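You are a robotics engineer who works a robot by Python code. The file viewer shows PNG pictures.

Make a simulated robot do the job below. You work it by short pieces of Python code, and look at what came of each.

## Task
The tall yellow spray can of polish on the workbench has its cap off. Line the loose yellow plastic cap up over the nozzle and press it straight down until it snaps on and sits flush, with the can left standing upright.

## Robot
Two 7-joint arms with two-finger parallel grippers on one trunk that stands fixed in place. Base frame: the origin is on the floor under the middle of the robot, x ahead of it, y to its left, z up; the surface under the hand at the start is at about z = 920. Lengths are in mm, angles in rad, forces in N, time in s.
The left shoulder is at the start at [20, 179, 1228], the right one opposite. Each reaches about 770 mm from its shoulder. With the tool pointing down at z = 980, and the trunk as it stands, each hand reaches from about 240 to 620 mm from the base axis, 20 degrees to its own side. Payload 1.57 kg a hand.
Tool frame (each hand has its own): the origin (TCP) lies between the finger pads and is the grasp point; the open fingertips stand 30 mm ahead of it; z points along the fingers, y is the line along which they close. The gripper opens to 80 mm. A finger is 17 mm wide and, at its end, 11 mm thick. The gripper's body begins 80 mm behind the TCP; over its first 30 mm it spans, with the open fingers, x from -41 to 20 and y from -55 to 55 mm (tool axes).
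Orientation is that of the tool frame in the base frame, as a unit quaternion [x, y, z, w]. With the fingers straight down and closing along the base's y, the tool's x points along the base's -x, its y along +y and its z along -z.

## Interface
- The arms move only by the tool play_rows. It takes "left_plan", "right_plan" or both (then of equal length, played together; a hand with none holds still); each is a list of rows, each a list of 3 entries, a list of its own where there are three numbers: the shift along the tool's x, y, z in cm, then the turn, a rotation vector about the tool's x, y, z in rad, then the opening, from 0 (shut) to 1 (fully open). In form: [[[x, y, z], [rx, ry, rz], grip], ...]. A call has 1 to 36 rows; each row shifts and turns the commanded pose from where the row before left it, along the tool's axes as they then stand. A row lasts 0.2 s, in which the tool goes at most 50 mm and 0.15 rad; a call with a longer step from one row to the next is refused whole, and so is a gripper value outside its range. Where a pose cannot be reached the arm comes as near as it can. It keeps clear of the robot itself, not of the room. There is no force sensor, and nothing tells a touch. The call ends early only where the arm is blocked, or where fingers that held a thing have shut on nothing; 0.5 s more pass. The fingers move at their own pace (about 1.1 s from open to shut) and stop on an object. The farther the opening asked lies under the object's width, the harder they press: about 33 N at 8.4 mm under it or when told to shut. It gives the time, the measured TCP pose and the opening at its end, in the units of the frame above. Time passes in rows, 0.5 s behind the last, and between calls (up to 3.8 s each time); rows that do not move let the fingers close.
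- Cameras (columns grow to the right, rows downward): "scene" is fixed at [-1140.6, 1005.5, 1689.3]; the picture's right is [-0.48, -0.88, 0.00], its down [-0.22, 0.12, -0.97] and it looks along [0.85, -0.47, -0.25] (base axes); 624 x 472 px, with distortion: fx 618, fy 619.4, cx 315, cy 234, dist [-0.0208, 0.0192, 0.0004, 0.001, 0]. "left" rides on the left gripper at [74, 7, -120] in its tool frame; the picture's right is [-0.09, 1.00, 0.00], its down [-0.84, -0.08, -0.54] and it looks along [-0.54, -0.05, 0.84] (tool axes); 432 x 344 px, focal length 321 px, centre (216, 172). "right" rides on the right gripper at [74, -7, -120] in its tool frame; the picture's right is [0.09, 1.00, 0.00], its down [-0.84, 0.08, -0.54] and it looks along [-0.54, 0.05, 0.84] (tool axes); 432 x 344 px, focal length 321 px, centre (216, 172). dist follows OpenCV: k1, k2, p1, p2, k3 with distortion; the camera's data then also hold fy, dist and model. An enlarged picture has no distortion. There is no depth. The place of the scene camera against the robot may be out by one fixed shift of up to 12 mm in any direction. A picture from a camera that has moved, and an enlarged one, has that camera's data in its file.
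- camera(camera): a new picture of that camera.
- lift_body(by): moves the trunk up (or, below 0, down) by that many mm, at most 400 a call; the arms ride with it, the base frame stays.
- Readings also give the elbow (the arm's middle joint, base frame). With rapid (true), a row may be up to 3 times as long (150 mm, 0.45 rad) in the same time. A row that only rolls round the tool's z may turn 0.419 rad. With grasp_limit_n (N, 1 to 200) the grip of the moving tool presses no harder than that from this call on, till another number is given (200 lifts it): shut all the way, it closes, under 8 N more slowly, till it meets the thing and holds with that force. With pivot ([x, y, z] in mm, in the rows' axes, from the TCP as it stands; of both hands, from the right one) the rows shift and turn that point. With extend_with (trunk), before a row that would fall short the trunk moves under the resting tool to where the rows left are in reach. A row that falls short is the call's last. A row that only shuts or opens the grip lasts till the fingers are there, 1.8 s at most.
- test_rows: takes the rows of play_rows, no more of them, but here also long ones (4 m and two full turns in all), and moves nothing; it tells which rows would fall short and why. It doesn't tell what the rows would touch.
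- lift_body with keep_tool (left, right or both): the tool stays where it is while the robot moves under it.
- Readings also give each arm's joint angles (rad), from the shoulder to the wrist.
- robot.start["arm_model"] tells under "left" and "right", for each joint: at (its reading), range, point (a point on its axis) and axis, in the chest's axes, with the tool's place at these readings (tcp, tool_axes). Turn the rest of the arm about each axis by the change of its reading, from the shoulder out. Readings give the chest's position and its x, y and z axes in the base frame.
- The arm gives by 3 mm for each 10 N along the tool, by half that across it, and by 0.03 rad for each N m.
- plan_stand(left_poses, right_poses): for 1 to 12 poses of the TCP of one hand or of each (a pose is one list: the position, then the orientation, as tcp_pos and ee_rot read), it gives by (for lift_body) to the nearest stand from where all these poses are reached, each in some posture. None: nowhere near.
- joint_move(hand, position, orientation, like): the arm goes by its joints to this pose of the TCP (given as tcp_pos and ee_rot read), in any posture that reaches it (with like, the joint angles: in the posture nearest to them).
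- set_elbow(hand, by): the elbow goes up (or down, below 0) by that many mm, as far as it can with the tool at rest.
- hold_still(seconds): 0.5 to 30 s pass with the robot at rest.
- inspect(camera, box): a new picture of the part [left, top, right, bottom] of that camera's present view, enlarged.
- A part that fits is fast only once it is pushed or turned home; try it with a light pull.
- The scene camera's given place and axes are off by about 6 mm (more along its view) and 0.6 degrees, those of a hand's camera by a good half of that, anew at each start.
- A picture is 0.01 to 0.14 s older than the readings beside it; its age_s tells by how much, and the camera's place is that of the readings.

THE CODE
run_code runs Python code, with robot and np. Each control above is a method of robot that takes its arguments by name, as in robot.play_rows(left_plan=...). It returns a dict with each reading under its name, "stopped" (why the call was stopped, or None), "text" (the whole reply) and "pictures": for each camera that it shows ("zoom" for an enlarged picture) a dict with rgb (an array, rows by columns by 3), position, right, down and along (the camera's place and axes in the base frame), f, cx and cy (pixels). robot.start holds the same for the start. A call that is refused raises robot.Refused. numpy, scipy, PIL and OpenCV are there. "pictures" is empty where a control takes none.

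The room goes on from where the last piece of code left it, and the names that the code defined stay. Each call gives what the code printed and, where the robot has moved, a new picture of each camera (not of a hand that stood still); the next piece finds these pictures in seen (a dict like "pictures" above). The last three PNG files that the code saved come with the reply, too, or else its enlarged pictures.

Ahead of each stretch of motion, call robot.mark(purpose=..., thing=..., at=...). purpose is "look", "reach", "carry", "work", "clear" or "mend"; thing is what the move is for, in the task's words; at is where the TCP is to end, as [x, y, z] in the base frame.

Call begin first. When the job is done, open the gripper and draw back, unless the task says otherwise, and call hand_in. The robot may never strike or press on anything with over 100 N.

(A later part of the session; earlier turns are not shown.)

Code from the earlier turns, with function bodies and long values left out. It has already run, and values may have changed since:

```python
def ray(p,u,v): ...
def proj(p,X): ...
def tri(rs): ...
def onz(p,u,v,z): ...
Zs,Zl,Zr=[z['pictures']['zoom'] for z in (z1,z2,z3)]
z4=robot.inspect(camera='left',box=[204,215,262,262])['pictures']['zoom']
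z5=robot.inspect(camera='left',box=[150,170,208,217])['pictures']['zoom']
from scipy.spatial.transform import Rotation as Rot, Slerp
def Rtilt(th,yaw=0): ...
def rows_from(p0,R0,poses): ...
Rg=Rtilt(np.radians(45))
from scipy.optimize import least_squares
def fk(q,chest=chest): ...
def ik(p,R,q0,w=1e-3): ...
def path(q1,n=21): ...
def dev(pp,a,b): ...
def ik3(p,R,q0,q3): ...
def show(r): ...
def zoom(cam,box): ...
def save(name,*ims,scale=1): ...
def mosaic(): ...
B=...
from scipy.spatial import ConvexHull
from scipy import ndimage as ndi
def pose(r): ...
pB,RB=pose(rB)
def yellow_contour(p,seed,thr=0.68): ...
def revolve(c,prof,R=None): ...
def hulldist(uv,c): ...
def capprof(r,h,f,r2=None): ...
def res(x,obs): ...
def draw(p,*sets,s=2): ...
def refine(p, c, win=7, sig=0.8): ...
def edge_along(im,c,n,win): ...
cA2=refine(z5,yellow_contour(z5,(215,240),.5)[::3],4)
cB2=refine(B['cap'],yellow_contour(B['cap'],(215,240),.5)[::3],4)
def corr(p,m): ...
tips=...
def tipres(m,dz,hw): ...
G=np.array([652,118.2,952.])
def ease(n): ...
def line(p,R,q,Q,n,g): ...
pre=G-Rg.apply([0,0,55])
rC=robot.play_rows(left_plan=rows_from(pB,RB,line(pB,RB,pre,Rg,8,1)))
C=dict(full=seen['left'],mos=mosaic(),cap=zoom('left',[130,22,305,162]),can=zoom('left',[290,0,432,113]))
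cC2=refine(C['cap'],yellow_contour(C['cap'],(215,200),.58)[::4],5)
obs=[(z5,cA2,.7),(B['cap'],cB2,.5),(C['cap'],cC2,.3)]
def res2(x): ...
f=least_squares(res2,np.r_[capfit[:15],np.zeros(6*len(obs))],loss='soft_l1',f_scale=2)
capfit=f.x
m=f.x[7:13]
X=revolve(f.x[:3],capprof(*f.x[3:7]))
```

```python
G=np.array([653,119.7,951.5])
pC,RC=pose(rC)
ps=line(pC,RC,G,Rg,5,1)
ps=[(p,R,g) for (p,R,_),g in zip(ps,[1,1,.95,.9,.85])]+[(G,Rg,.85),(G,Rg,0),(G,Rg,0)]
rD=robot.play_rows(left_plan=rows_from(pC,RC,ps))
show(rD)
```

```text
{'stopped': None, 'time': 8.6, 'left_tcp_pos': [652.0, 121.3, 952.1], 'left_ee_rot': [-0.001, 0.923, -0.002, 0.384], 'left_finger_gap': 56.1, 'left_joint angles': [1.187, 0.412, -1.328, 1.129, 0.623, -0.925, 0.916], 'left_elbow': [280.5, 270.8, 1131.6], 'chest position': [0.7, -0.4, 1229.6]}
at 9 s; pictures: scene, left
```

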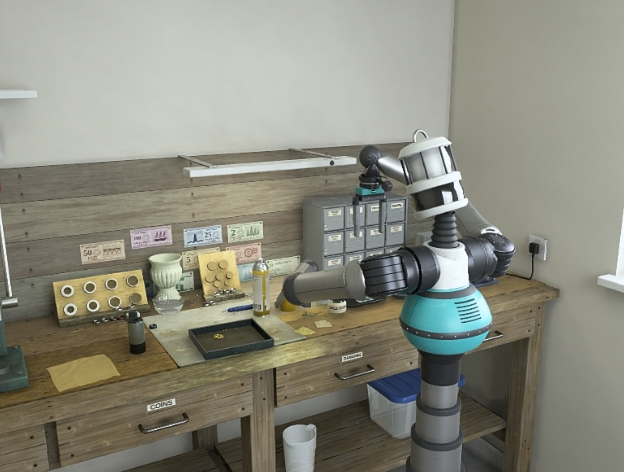

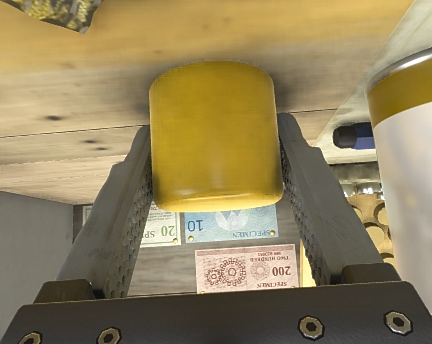

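```python
D=dict(full=seen['left'],mos=mosaic(),cap=zoom('left',[110,52,320,220]),can=zoom('left',[300,40,432,145]))
pD,RD=pose(rD)
def outline(uv,step=6):
    H=ConvexHull(uv);V=uv[H.vertices];V=np.vstack([V,V[:1]])
    L=np.r_[0,np.cumsum(np.linalg.norm(np.diff(V,axis=0),axis=1))]
    s=np.arange(0,L[-1],step);c=np.c_[np.interp(s,L,V[:,0]),np.interp(s,L,V[:,1])]
    E=H.equations;return c,E[(c@E[:,:2].T+E[:,2]).argmax(1),:2]
def sm(p,sig=.8): return np.stack([ndi.gaussian_filter(p['rgb'][...,k].astype(float),sig) for k in range(3)],-1)
def inside(p,c,b=6):
    h,w=p['rgb'].shape[:2];return (c[:,0]>b)&(c[:,0]<w-b)&(c[:,1]>b)&(c[:,1]<h-b)
prof=capprof(*capfit[3:7])
def fitcap(p,x0,wins=(8,4,3)):
    x=np.array(x0,float)
    mk=lambda x:revolve(x[:3],prof,Rot.from_rotvec([x[3]*1e-3,x[4]*1e-3,0]))
    for w in wins:
        c,n=outline(proj(p,mk(x)));k=inside(p,c);c=edge_along(sm(p),c[k],n[k],w)
        f=least_squares(lambda x:hulldist(proj(p,mk(x)),c),x,loss='cauchy',f_scale=.6);x=f.x
    return x,c,proj(p,mk(x)),np.median(np.abs(f.fun))
x,c,uv,e=fitcap(corr(D['cap'],m),np.r_[capfit[:3],0,0]);print(x,e,x[:3]-pD)
xD=x
print('nozzle',tri([ray(corr(z4,m),218,295),ray(Zs,195,81)]))
cp=[(29,0),(28,3),(28,152),(16,174),(7.5,187)]
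X=revolve(np.array([657,222,920]),cp)
save('a.png',draw(D['cap'],c,uv),draw(z4,proj(corr(z4,m),X)))
save('b.png',draw(Zl,proj(corr(Zl,m),X)),draw(B['can2'],proj(corr(B['can2'],m),X)))
save('c.png',draw(C['can'],proj(corr(C['can'],m),X)),draw(B['can'],proj(corr(B['can'],m),X)))
```

```text
[651.828 121.421 918.327  13.645  11.989] 0.40594567564704676 [ -0.172   0.121 -33.773]
nozzle (array([ 663.735,  222.96 , 1102.464]), [np.float64(2.034480233065556), np.float64(2.0344802330653815)])
at 9 s; pictures: a.png, b.png, c.png
```

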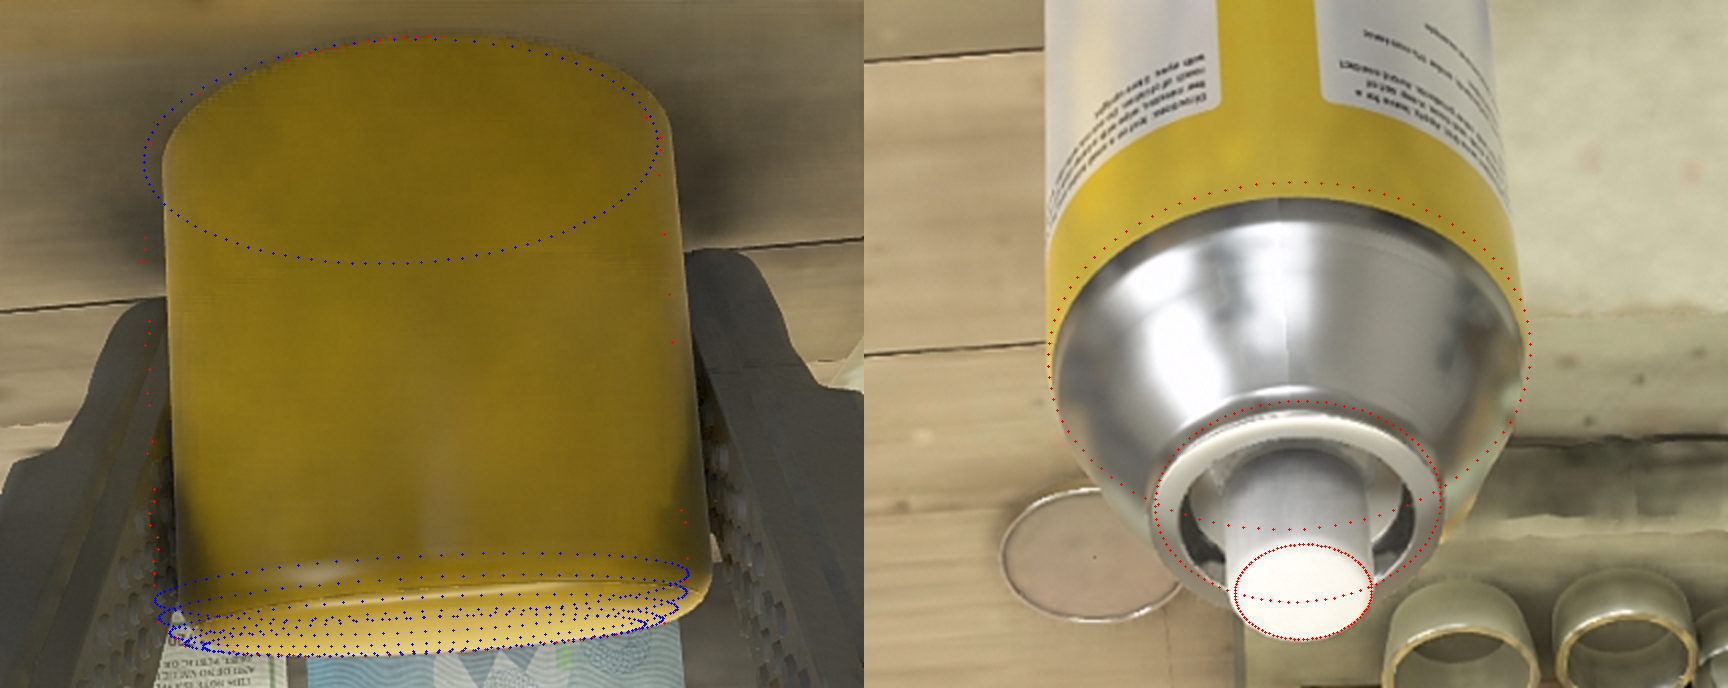

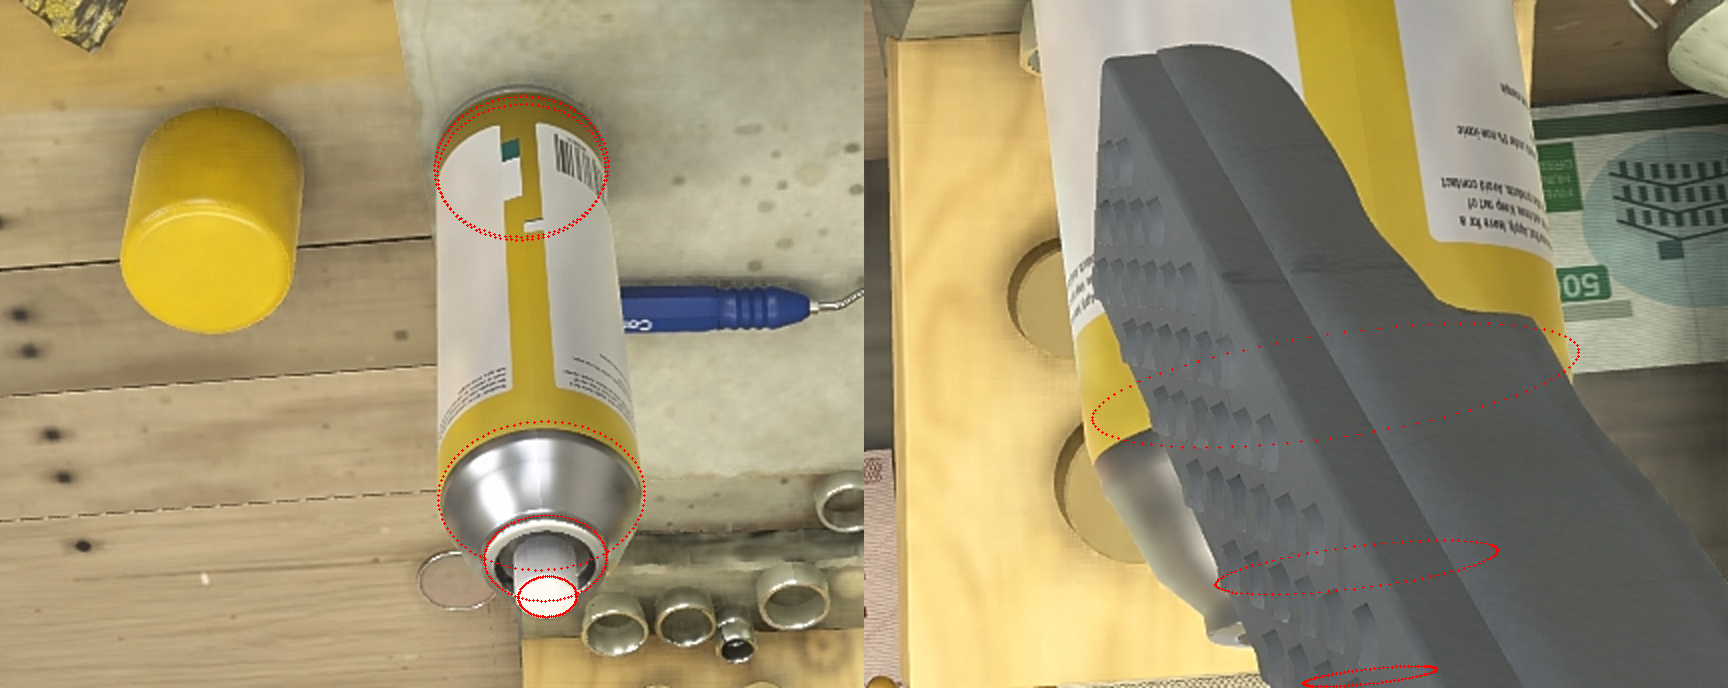

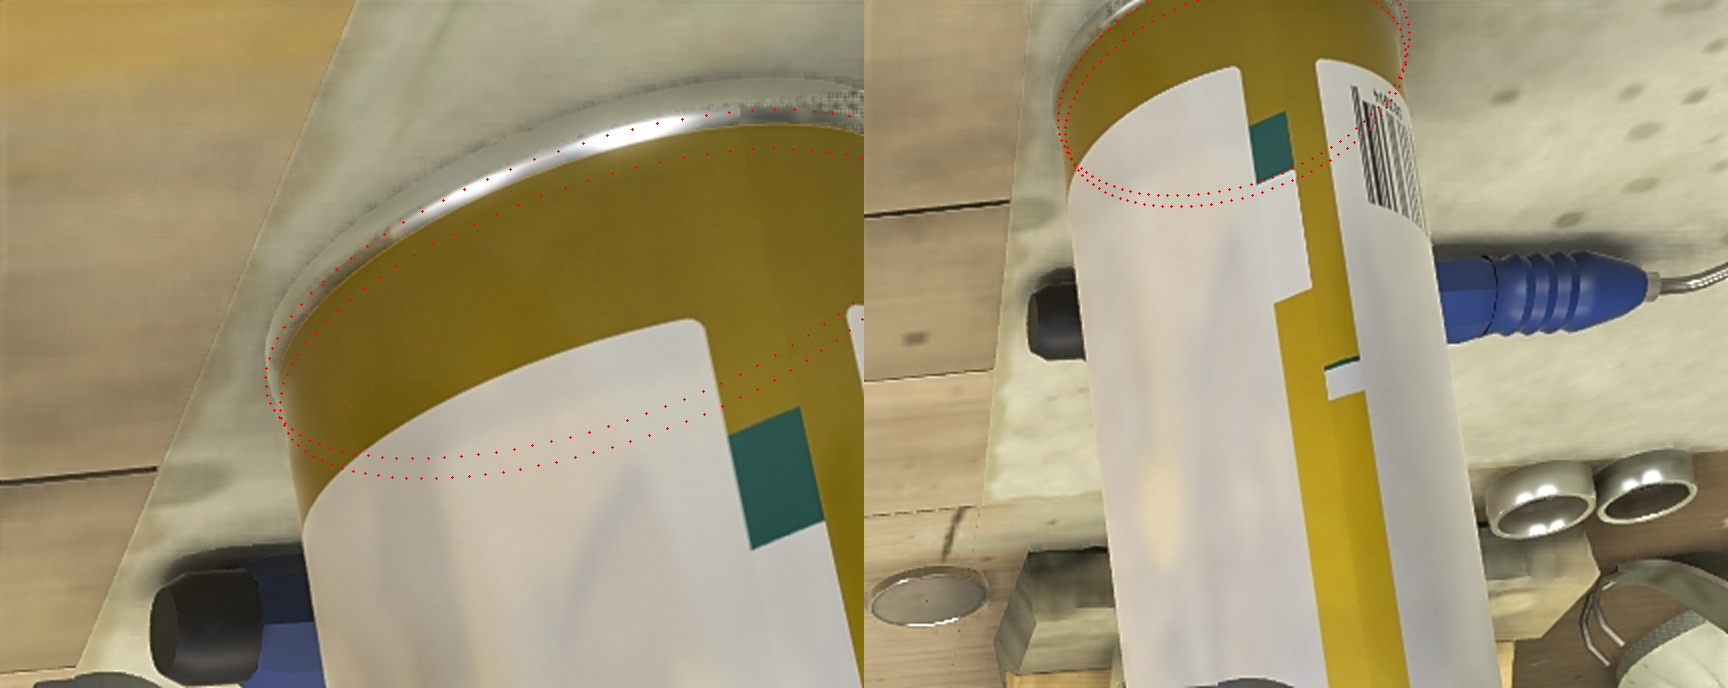

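```python
x,c,uv,e=fitcap(corr(D['cap'],m),np.r_[652,123,918,0,0],wins=(8,5,3,3));print(x,e,len(c),x[:3]-pD)
H=np.array([654,219.5,1158.])
a=pD+[0,0,138];b=np.array([pD[0],pD[1],1163]);c_=np.array([653.5,188,1163.])
t=np.linspace(0,1,40)[:,None]
curve=np.vstack([pD+(a-pD)*t,((1-t)**2*a+2*t*(1-t)*b+t**2*c_)[1:],((1-t)**2*c_+2*t*(1-t)*np.array([654,210,1163.])+t**2*H)[1:]])
L=np.r_[0,np.cumsum(np.linalg.norm(np.diff(curve,axis=0),axis=1))]
sl=Slerp([0,1],Rot.concatenate([RD,Rg]))
ps=[(np.array([np.interp(s*L[-1],L,curve[:,k]) for k in range(3)]),sl(min(s,1)),0) for s in ease(15)]
print(np.array([p for p,_,_ in ps]).round())
robot.mark(purpose='carry',thing='yellow plastic cap',at=[654,219.5,1118])
rE=robot.play_rows(left_plan=rows_from(pD,RD,ps));show(rE)
```

```text
[652.355 123.163 918.183  -1.023   3.821] 0.24567611919667343 172 [  0.355   1.863 -33.917]
[[ 652.  121.  955.]
 [ 652.  121.  964.]
 [ 652.  121.  979.]
 [ 652.  121.  999.]
 [ 652.  121. 1023.]
 [ 652.  121. 1050.]
 [ 652.  121. 1079.]
 [ 652.  123. 1109.]
 [ 652.  132. 1136.]
 [ 653.  151. 1155.]
 [ 653.  173. 1162.]
 [ 654.  193. 1163.]
 [ 654.  208. 1162.]
 [ 654.  217. 1159.]
 [ 654.  220. 1158.]]
{'stopped': None, 'time': 12.1, 'left_tcp_pos': [655.7, 218.3, 1159.7], 'left_ee_rot': [-0.001, 0.924, 0.0, 0.382], 'left_finger_gap': 56.1, 'left_joint angles': [1.51, 0.611, -1.154, 1.192, 0.977, -1.223, 0.545], 'left_elbow': [273.6, 324.1, 1226.7], 'chest position': [-0.7, 0.6, 1229.5]}
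at 12 s; pictures: scene, left
```

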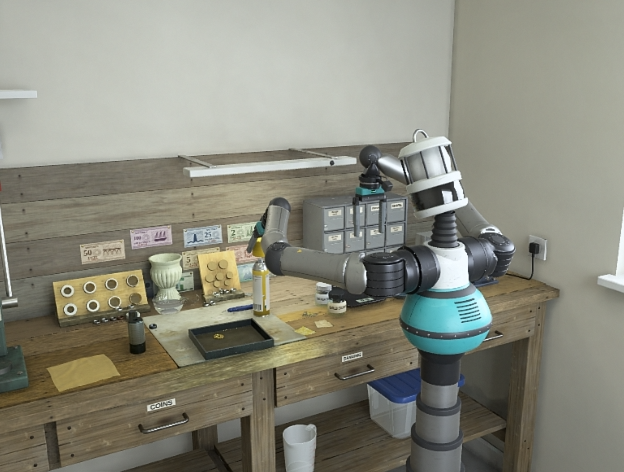

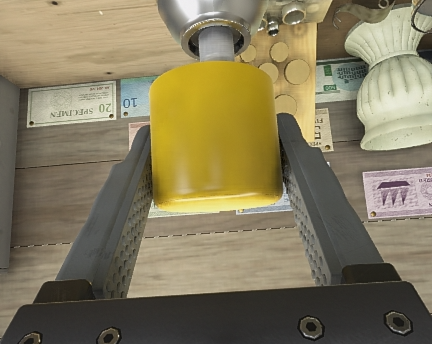

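```python
E=dict(full=seen['left'],mos=mosaic(),cap=zoom('left',[110,52,320,220]),can=zoom('left',[150,0,280,103]),sc=zoom('scene',[208,222,312,300]),sc2=zoom('scene',[200,225,330,323]))
pE,RE=pose(rE)
x,c,uv,e=fitcap(corr(E['cap'],m),np.r_[pE+[.35,1.86,-33.9],0,0],wins=(6,4,3,3));print(x,e,len(c),x[:3]-pE)
xE=x
save('a.png',draw(E['cap'],c,uv),draw(E['can']))
save('b.png',E['sc']['rgb'],scale=2)
```

```text
[ 656.732  219.274 1125.827    4.914    6.47 ] 0.24675939097025434 162 [  1.032   0.974 -33.873]
at 12 s; pictures: a.png, b.png
```

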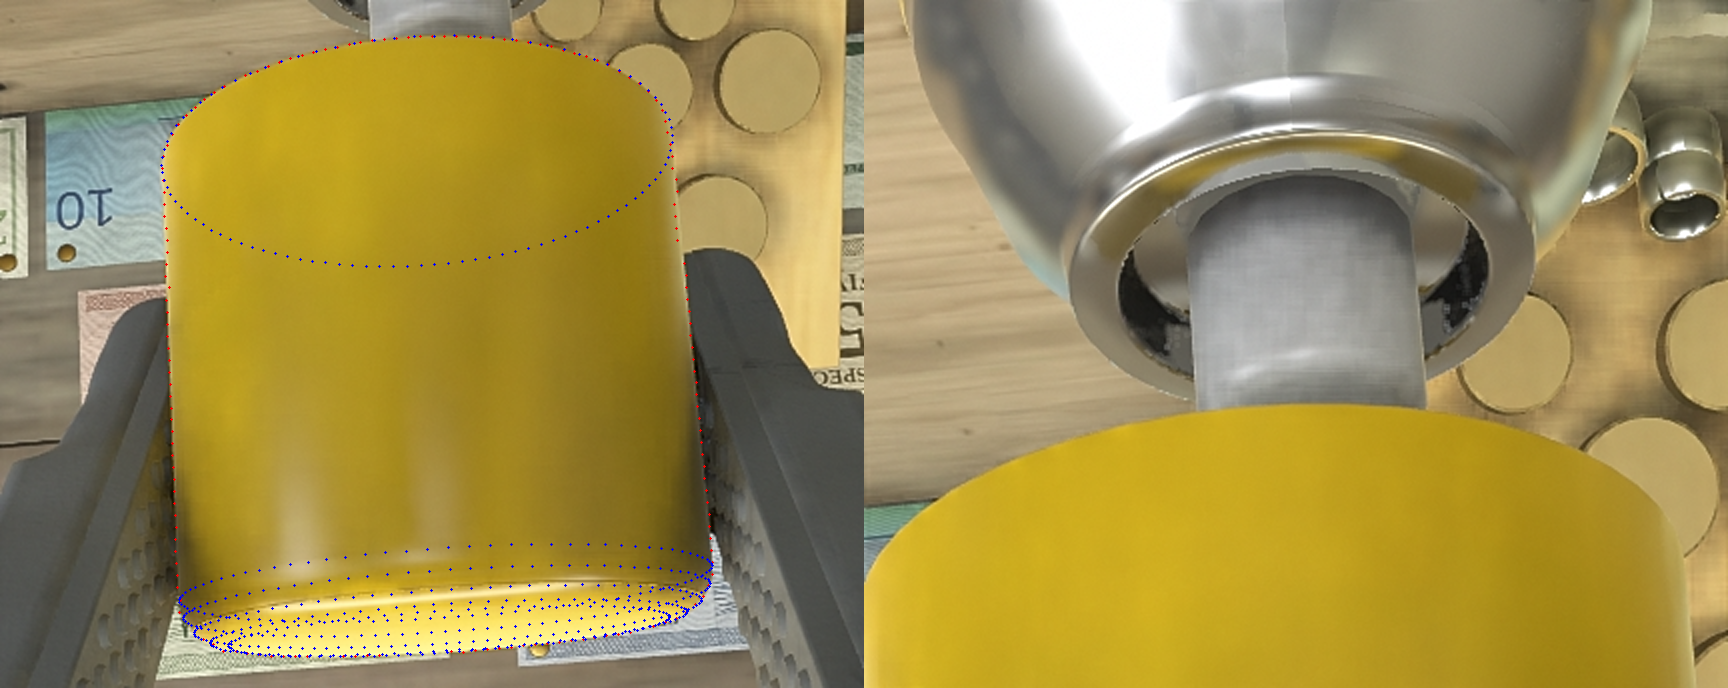

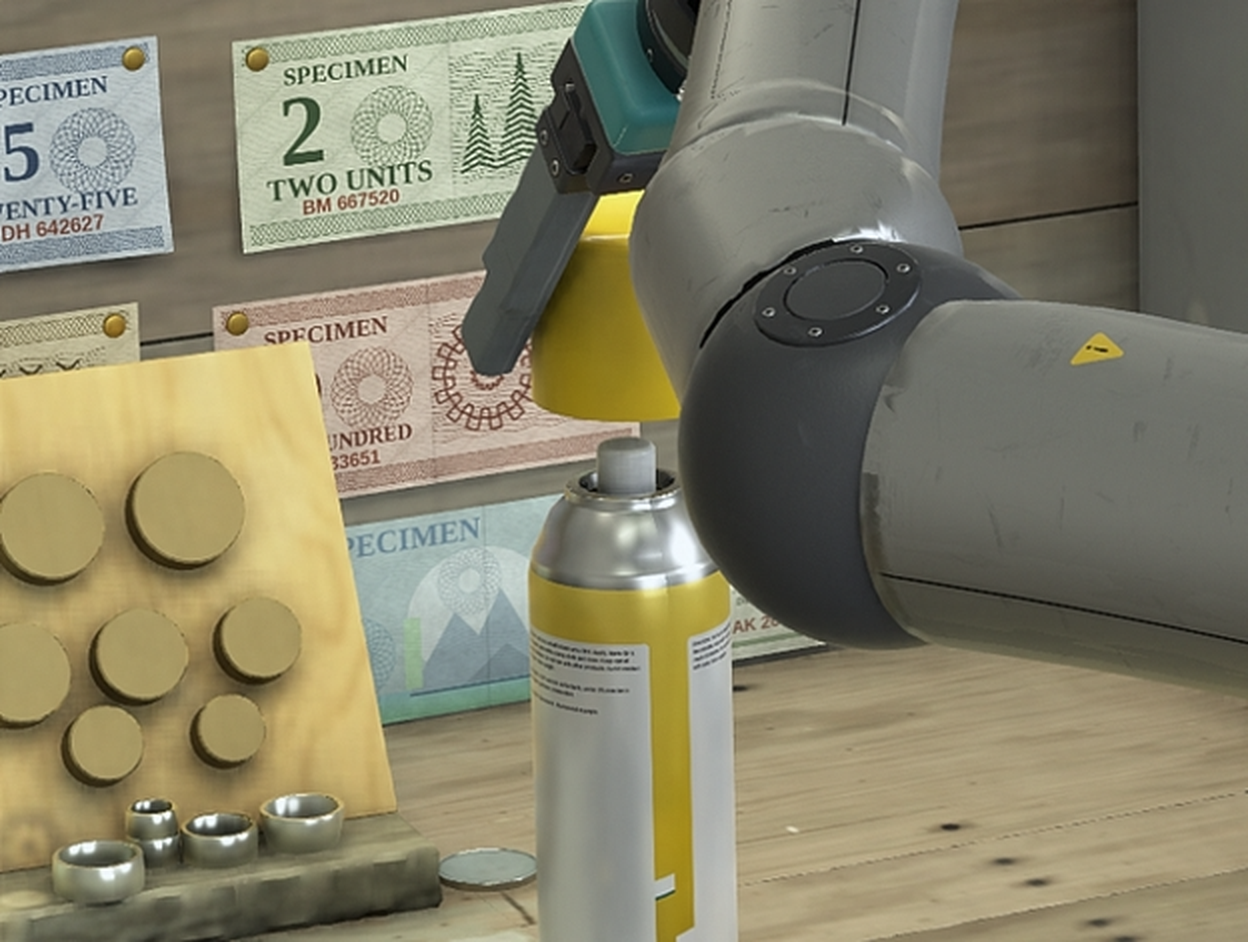

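```python
def seg_edge(p,a,b,n=20,win=4,s=2):
    a=np.array(a,float)/s;b=np.array(b,float)/s
    c=a+np.outer(np.linspace(0,1,n),b-a);d=(b-a)/np.linalg.norm(b-a)
    return edge_along(sm(p,.6),c,np.tile([d[1],-d[0]],(n,1)),win)
def az(p,c):
    a=np.array([np.arctan2(*ray(p,u,v)[1][[1,0]]) for u,v in c]);return np.median(a),a.std()
def two(p,l,r,dist_to):
    (a1,s1),(a2,s2)=az(p,seg_edge(p,*l)),az(p,seg_edge(p,*r))
    d=np.linalg.norm(np.array(dist_to)-p['position'][:2]);am=(a1+a2)/2
    return p['position'][:2]+d*np.array([np.cos(am),np.sin(am)]),d*np.sin(abs(a1-a2)/2),s1*d,s2*d
pe=corr(E['can'],m)
print('nozzle E',two(pe,((1189-864,260),(1196-864,395)),((1415-864,250),(1425-864,395)),[654,220]))
print('can B',two(corr(B['can'],m),((1072-864,220),(1123-864,660)),((1433-864,250),(1496-864,660)),[654,220]))
print('can A',two(corr(Zl,m),((437,210),(439,460)),((609,190),(640,450)),[654,220]))
print('can Zs',two(Zs,((296,320),(309,780)),((495,320),(505,780)),[654,220]))
print('cap Zs',two(Zs,((630,610),(631,740)),((820,610),(823,740)),[653,122]))
print('can Es',two(E['sc'],((529,590),(539,930)),((731,600),(738,930)),[654,220]))
print('noz Es',two(E['sc'],((597,452),(598,470)),((655,452),(656,470)),[654,220]))
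ps_=E['sc'];d=np.linalg.norm(np.array([654,220])-ps_['position'][:2])
a_cap=az(ps_,seg_edge(ps_,(531,350),(532,390)));a_can=az(ps_,seg_edge(ps_,(529,580),(530,625)))
print('left edges, cap minus can (mm, + is to the left)',(a_cap[0]-a_can[0])*d,a_cap[1]*d,a_can[1]*d)
```

```text
nozzle E (array([654.096, 223.099]), np.float64(8.007769236253756), np.float64(0.026690911638317737), np.float64(0.06786319607020685))
can B (array([653.99 , 220.034]), np.float64(27.772010958016565), np.float64(0.08429446277351277), np.float64(0.13393395621807155))
can A (array([654.042, 221.757]), np.float64(27.695770300660257), np.float64(0.1737180243118329), np.float64(0.27862647306403376))
can Zs (array([657.152, 227.24 ]), np.float64(27.690862803280712), np.float64(0.5901812953475613), np.float64(0.21257598872738673))
cap Zs (array([655.308, 126.701]), np.float64(27.344415487294757), np.float64(0.22798139928337777), np.float64(0.12151878234429557))
can Es (array([657.174, 227.291]), np.float64(27.624472512945335), np.float64(0.5412658058744084), np.float64(0.5282182799935482))
noz Es (array([657.25 , 227.468]), np.float64(7.953482172746519), np.float64(0.24746059285933467), np.float64(0.04249417322176493))
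left edges, cap minus can (mm, + is to the left) -1.8023525801857807 0.41860069777124725 0.055310817560299215
at 12 s; pictures: none, as the robot has not moved
```

```python
def shift_rows(d,n,g=0,R=None):
    R=Rg if R is None else R
    return rows_from(np.zeros(3),R,line(np.zeros(3),R,np.array(d,float),R,n,g))
rF=robot.play_rows(left_plan=shift_rows([-3.2,3.8,-36],5));show(rF)
pF,RF=pose(rF)
F=dict(cap=zoom('left',[110,52,320,220]),can=zoom('left',[135,0,285,119]),sc=zoom('scene',[208,222,312,300]))
x,c,uv,e=fitcap(corr(F['cap'],m),np.r_[pF+[1,1,-33.9],0,0],wins=(6,4,3,3));print(x,e,len(c),x[:3]-pF)
xF=x
save('a.png',draw(F['cap'],c,uv),draw(F['can']))
save('b.png',F['sc']['rgb'],scale=2)
```

```text
{'stopped': None, 'time': 13.6, 'left_tcp_pos': [652.2, 221.3, 1122.9], 'left_ee_rot': [0.001, 0.924, 0.0, 0.383], 'left_finger_gap': 56.1, 'left_joint angles': [1.459, 0.654, -1.213, 1.248, 0.969, -1.148, 0.599], 'left_elbow': [265.2, 337.5, 1211.2], 'chest position': [-0.2, 0.6, 1228.0]}
[ 652.932  221.858 1088.341    3.016    5.771] 0.2514689562031194 170 [  0.732   0.558 -34.559]
at 14 s; pictures: scene, left, a.png, b.png
```

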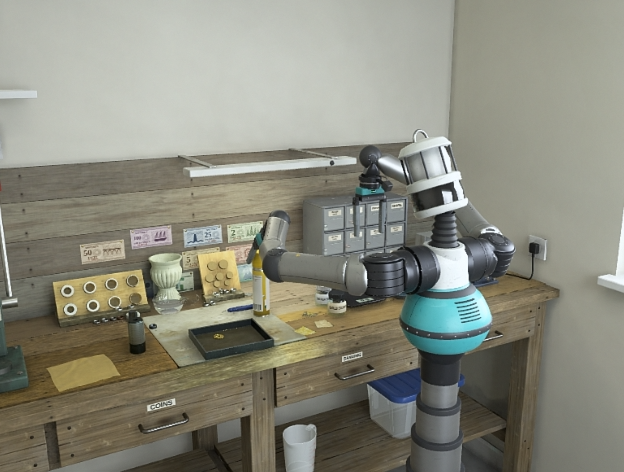

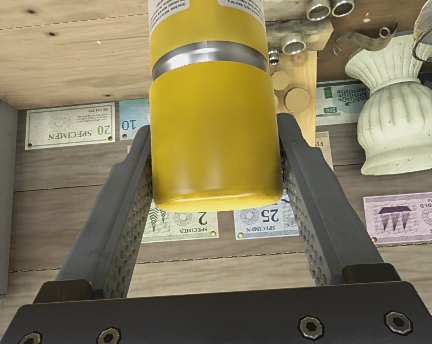

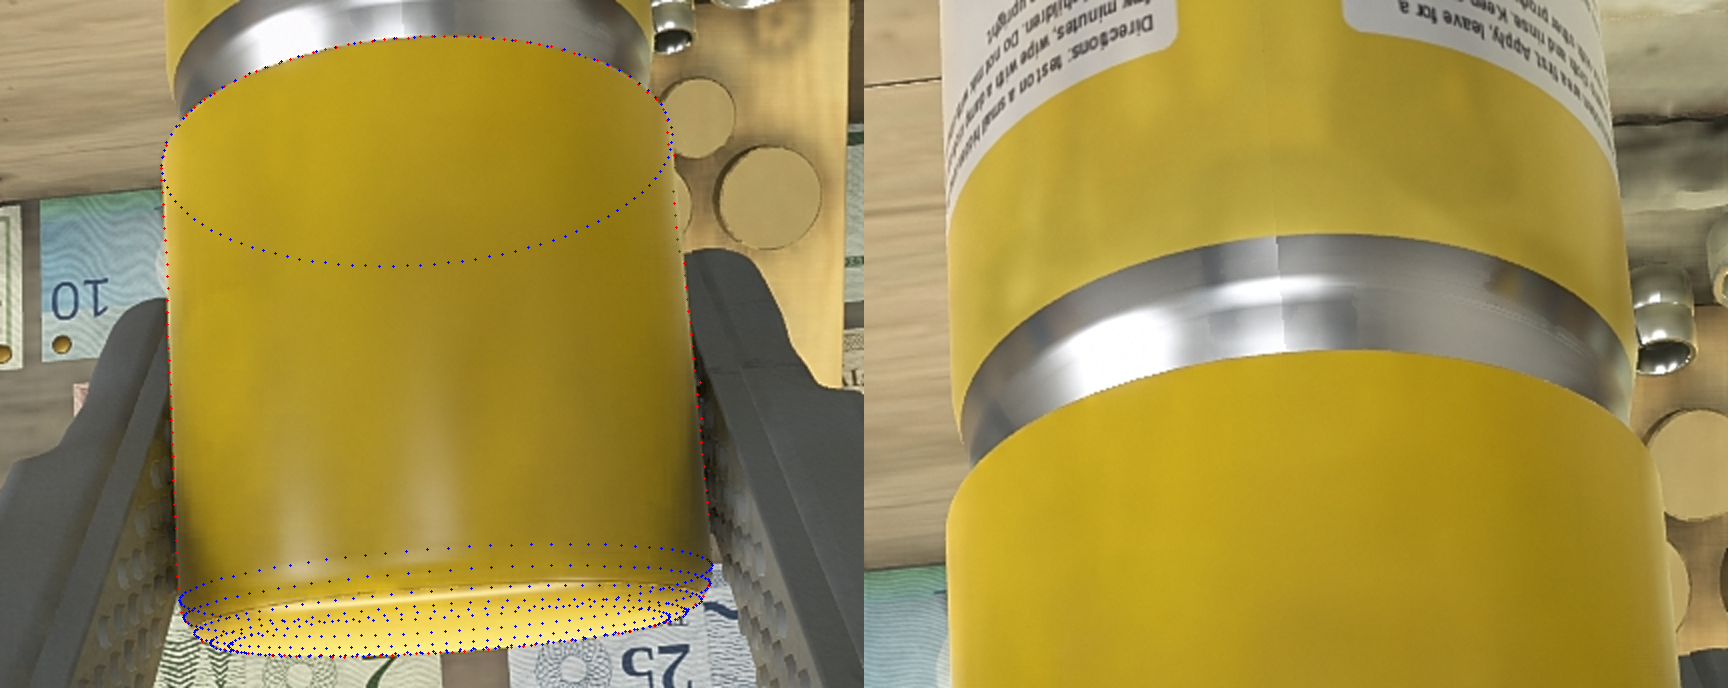

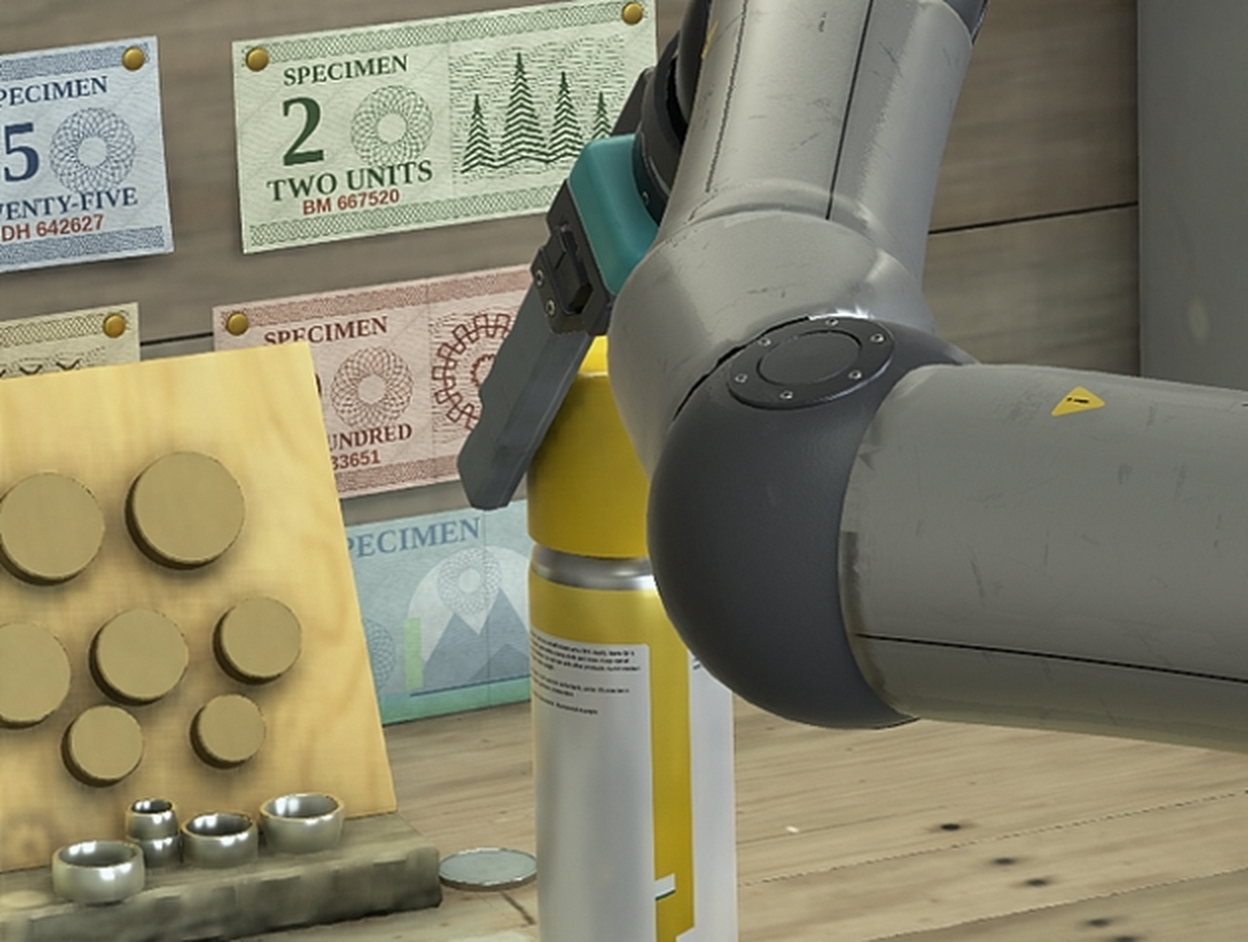

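```python
pf=corr(F['can'],m)
c2,rr,s1,s2=two(pf,((941-864,20),(954-864,400)),((1598-864,20),(1627-864,250)),xF[:2])
print('can',c2,rr,s1,s2,'dx by width',(27.72/rr-1)*np.linalg.norm(xF[:2]-pf['position'][:2]))
print('cap',two(pf,((947-864,530),(951-864,680)),((1666-864,520),(1678-864,640)),xF[:2]))
ps_=F['sc']
a_cap=az(ps_,seg_edge(ps_,(527,485),(528,525)));a_can=az(ps_,seg_edge(ps_,(529,580),(530,625)))
print('left edges',(a_cap[0]-a_can[0])*d,a_cap[1]*d,a_can[1]*d)
def ringfit(p,x0,r,wins=(8,4,3)):
    a=np.radians(np.linspace(110,250,70));x=np.array(x0,float)
    for w in wins:
        X=x+np.c_[r*np.cos(a),r*np.sin(a),0*a];c=proj(p,X);t=np.gradient(c,axis=0);t/=np.linalg.norm(t,axis=1)[:,None]
        im=p['rgb'].astype(float);sat=ndi.gaussian_filter((im[...,0]-im[...,2])/np.maximum(im[...,0],1),.7)
        c=edge_along(np.stack([sat]*3,-1),c,np.c_[t[:,1],-t[:,0]],w)
        f=least_squares(lambda x:hulldist(proj(p,revolve(x,[(r,0)])),c),x,loss='cauchy',f_scale=.6);x=f.x
    return x,np.median(abs(f.fun)),len(c)
print('shoulder',ringfit(pf,[653,222,1079],27.6));print('rim',ringfit(pf,xF[:3],28.13))
```

```text
can [652.932 221.867] 27.39082092595689 0.18788541322338853 0.14577856236191497 dx by width 1.6443033797837452
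cap (array([652.923, 221.677]), np.float64(27.87884906395377), np.float64(0.08120418546083298), np.float64(0.25554372326127756))
left edges -0.2923805828880602 0.0503440999984686 0.06218789517128551
shoulder (array([ 658.202,  221.685, 1076.188]), np.float64(0.18505241216458757), 70)
rim (array([ 653.366,  221.778, 1088.186]), np.float64(0.21349207970335726), 70)
at 14 s; pictures: none, as the robot has not moved
```

```python
robot.mark(purpose='work',thing='yellow plastic cap',at=[653.5,221.4,1112])
O=np.zeros(3)
way=[[1.0,.1,-2],[1.2,.1,-5],[1.2,.1,-8],[1.4,.1,-10.5],[1.7,.1,-12.5],[2.0,.1,-14]]
rG=robot.play_rows(left_plan=rows_from(O,Rg,[(w,Rg,0) for w in way]));show(rG)
def look(r):
    p,R=pose(r)
    V=dict(cap=zoom('left',[110,52,320,220]),can=zoom('left',[135,0,285,119]),sc=zoom('scene',[208,222,312,300]),sb=zoom('scene',[230,245,330,325]))
    x,c,uv,e=fitcap(corr(V['cap'],m),np.r_[p+[1,1,-33.9],0,0],wins=(6,4,3,3));print('cap',x,e,len(c),x[:3]-p)
    save('a.png',draw(V['cap'],c,uv),draw(V['can']))
    save('b.png',V['sc']['rgb'][100:471,200:440],V['sb']['rgb'][:,90:330],Zs['rgb'][:,90:330],scale=2)
    return V
VG=look(rG)
```

```text
{'stopped': None, 'time': 15.0, 'left_tcp_pos': [653.3, 221.2, 1117.1], 'left_ee_rot': [-0.001, 0.922, 0.0, 0.386], 'left_finger_gap': 56.1, 'left_joint angles': [1.443, 0.656, -1.211, 1.25, 0.953, -1.127, 0.604], 'left_elbow': [266.6, 335.2, 1205.3], 'chest position': [-0.6, 0.7, 1229.7]}
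cap [ 653.143  222.072 1083.383    4.352   -0.722] 0.25641450475865213 167 [ -0.157   0.872 -33.717]
at 15 s; pictures: scene, left, a.png, b.png
```

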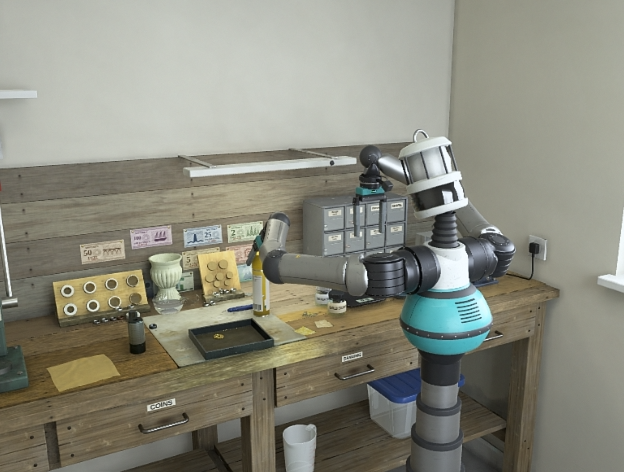

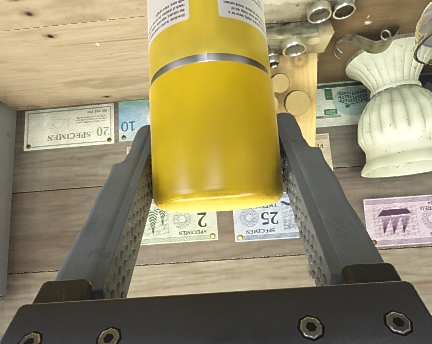

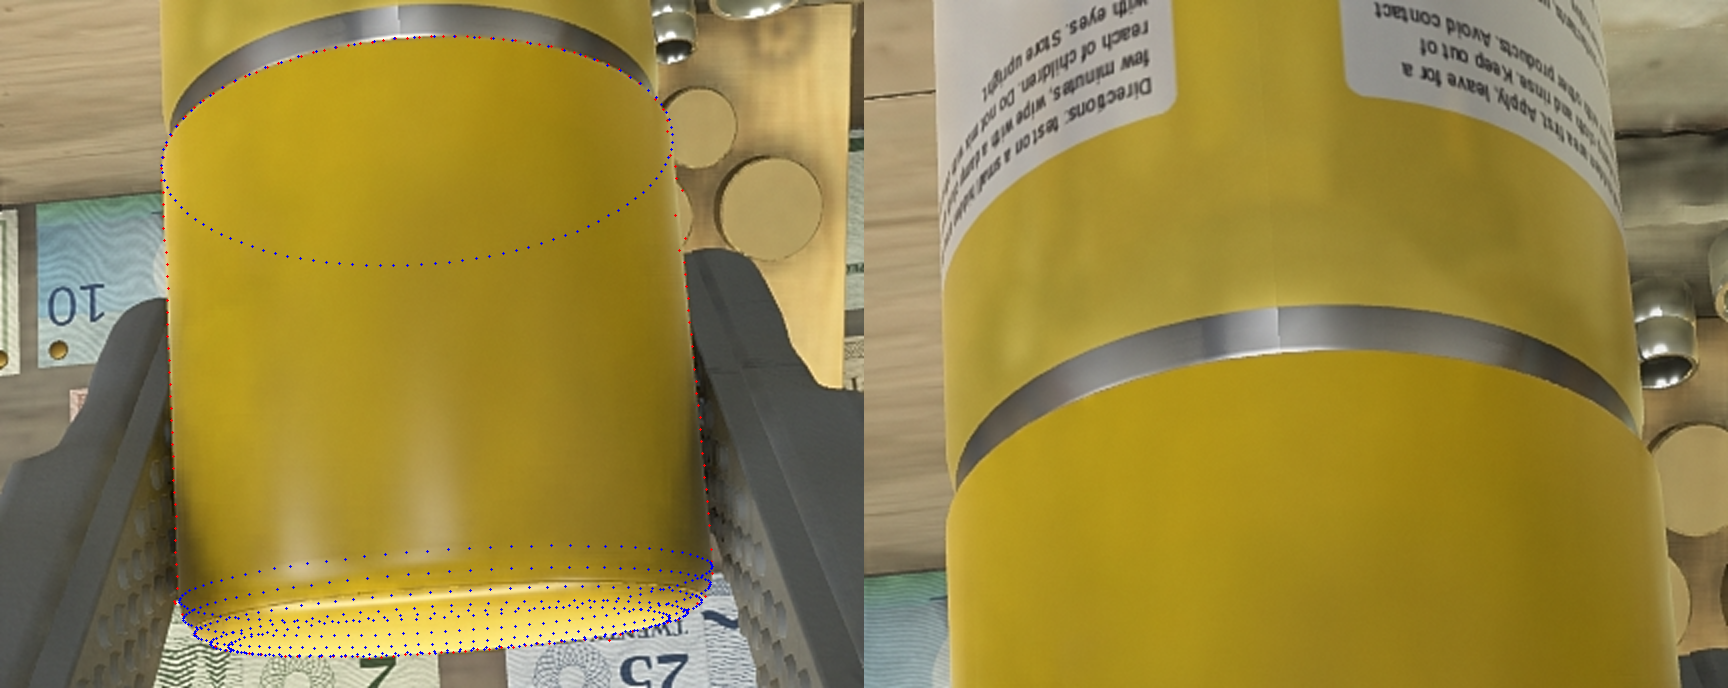

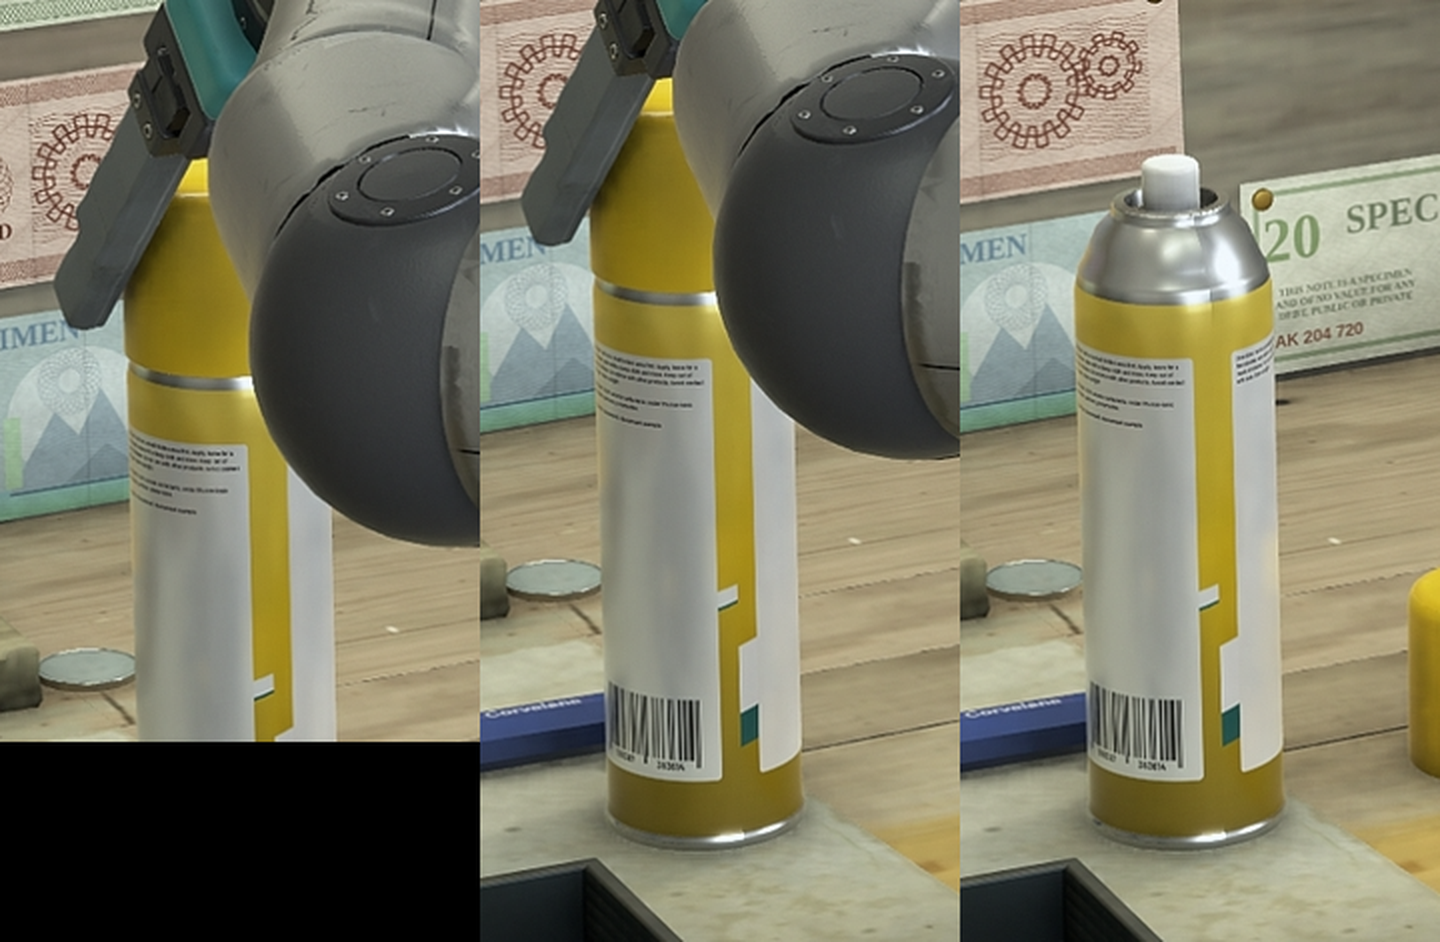

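```python
rH=robot.play_rows(left_plan=shift_rows([.7,0,-6],3));show(rH)
VH=look(rH)
```

```text
{'stopped': None, 'time': 15.9, 'left_tcp_pos': [654.0, 221.7, 1115.7], 'left_ee_rot': [-0.001, 0.922, -0.002, 0.388], 'left_finger_gap': 56.1, 'left_joint angles': [1.44, 0.653, -1.21, 1.243, 0.955, -1.124, 0.6], 'left_elbow': [266.7, 336.6, 1208.9], 'chest position': [-1.5, -0.9, 1228.6]}
cap [ 654.098  222.529 1081.487    0.244    2.346] 0.24577076970414424 163 [  0.098   0.829 -34.213]
at 16 s; pictures: scene, a.png, b.png
```

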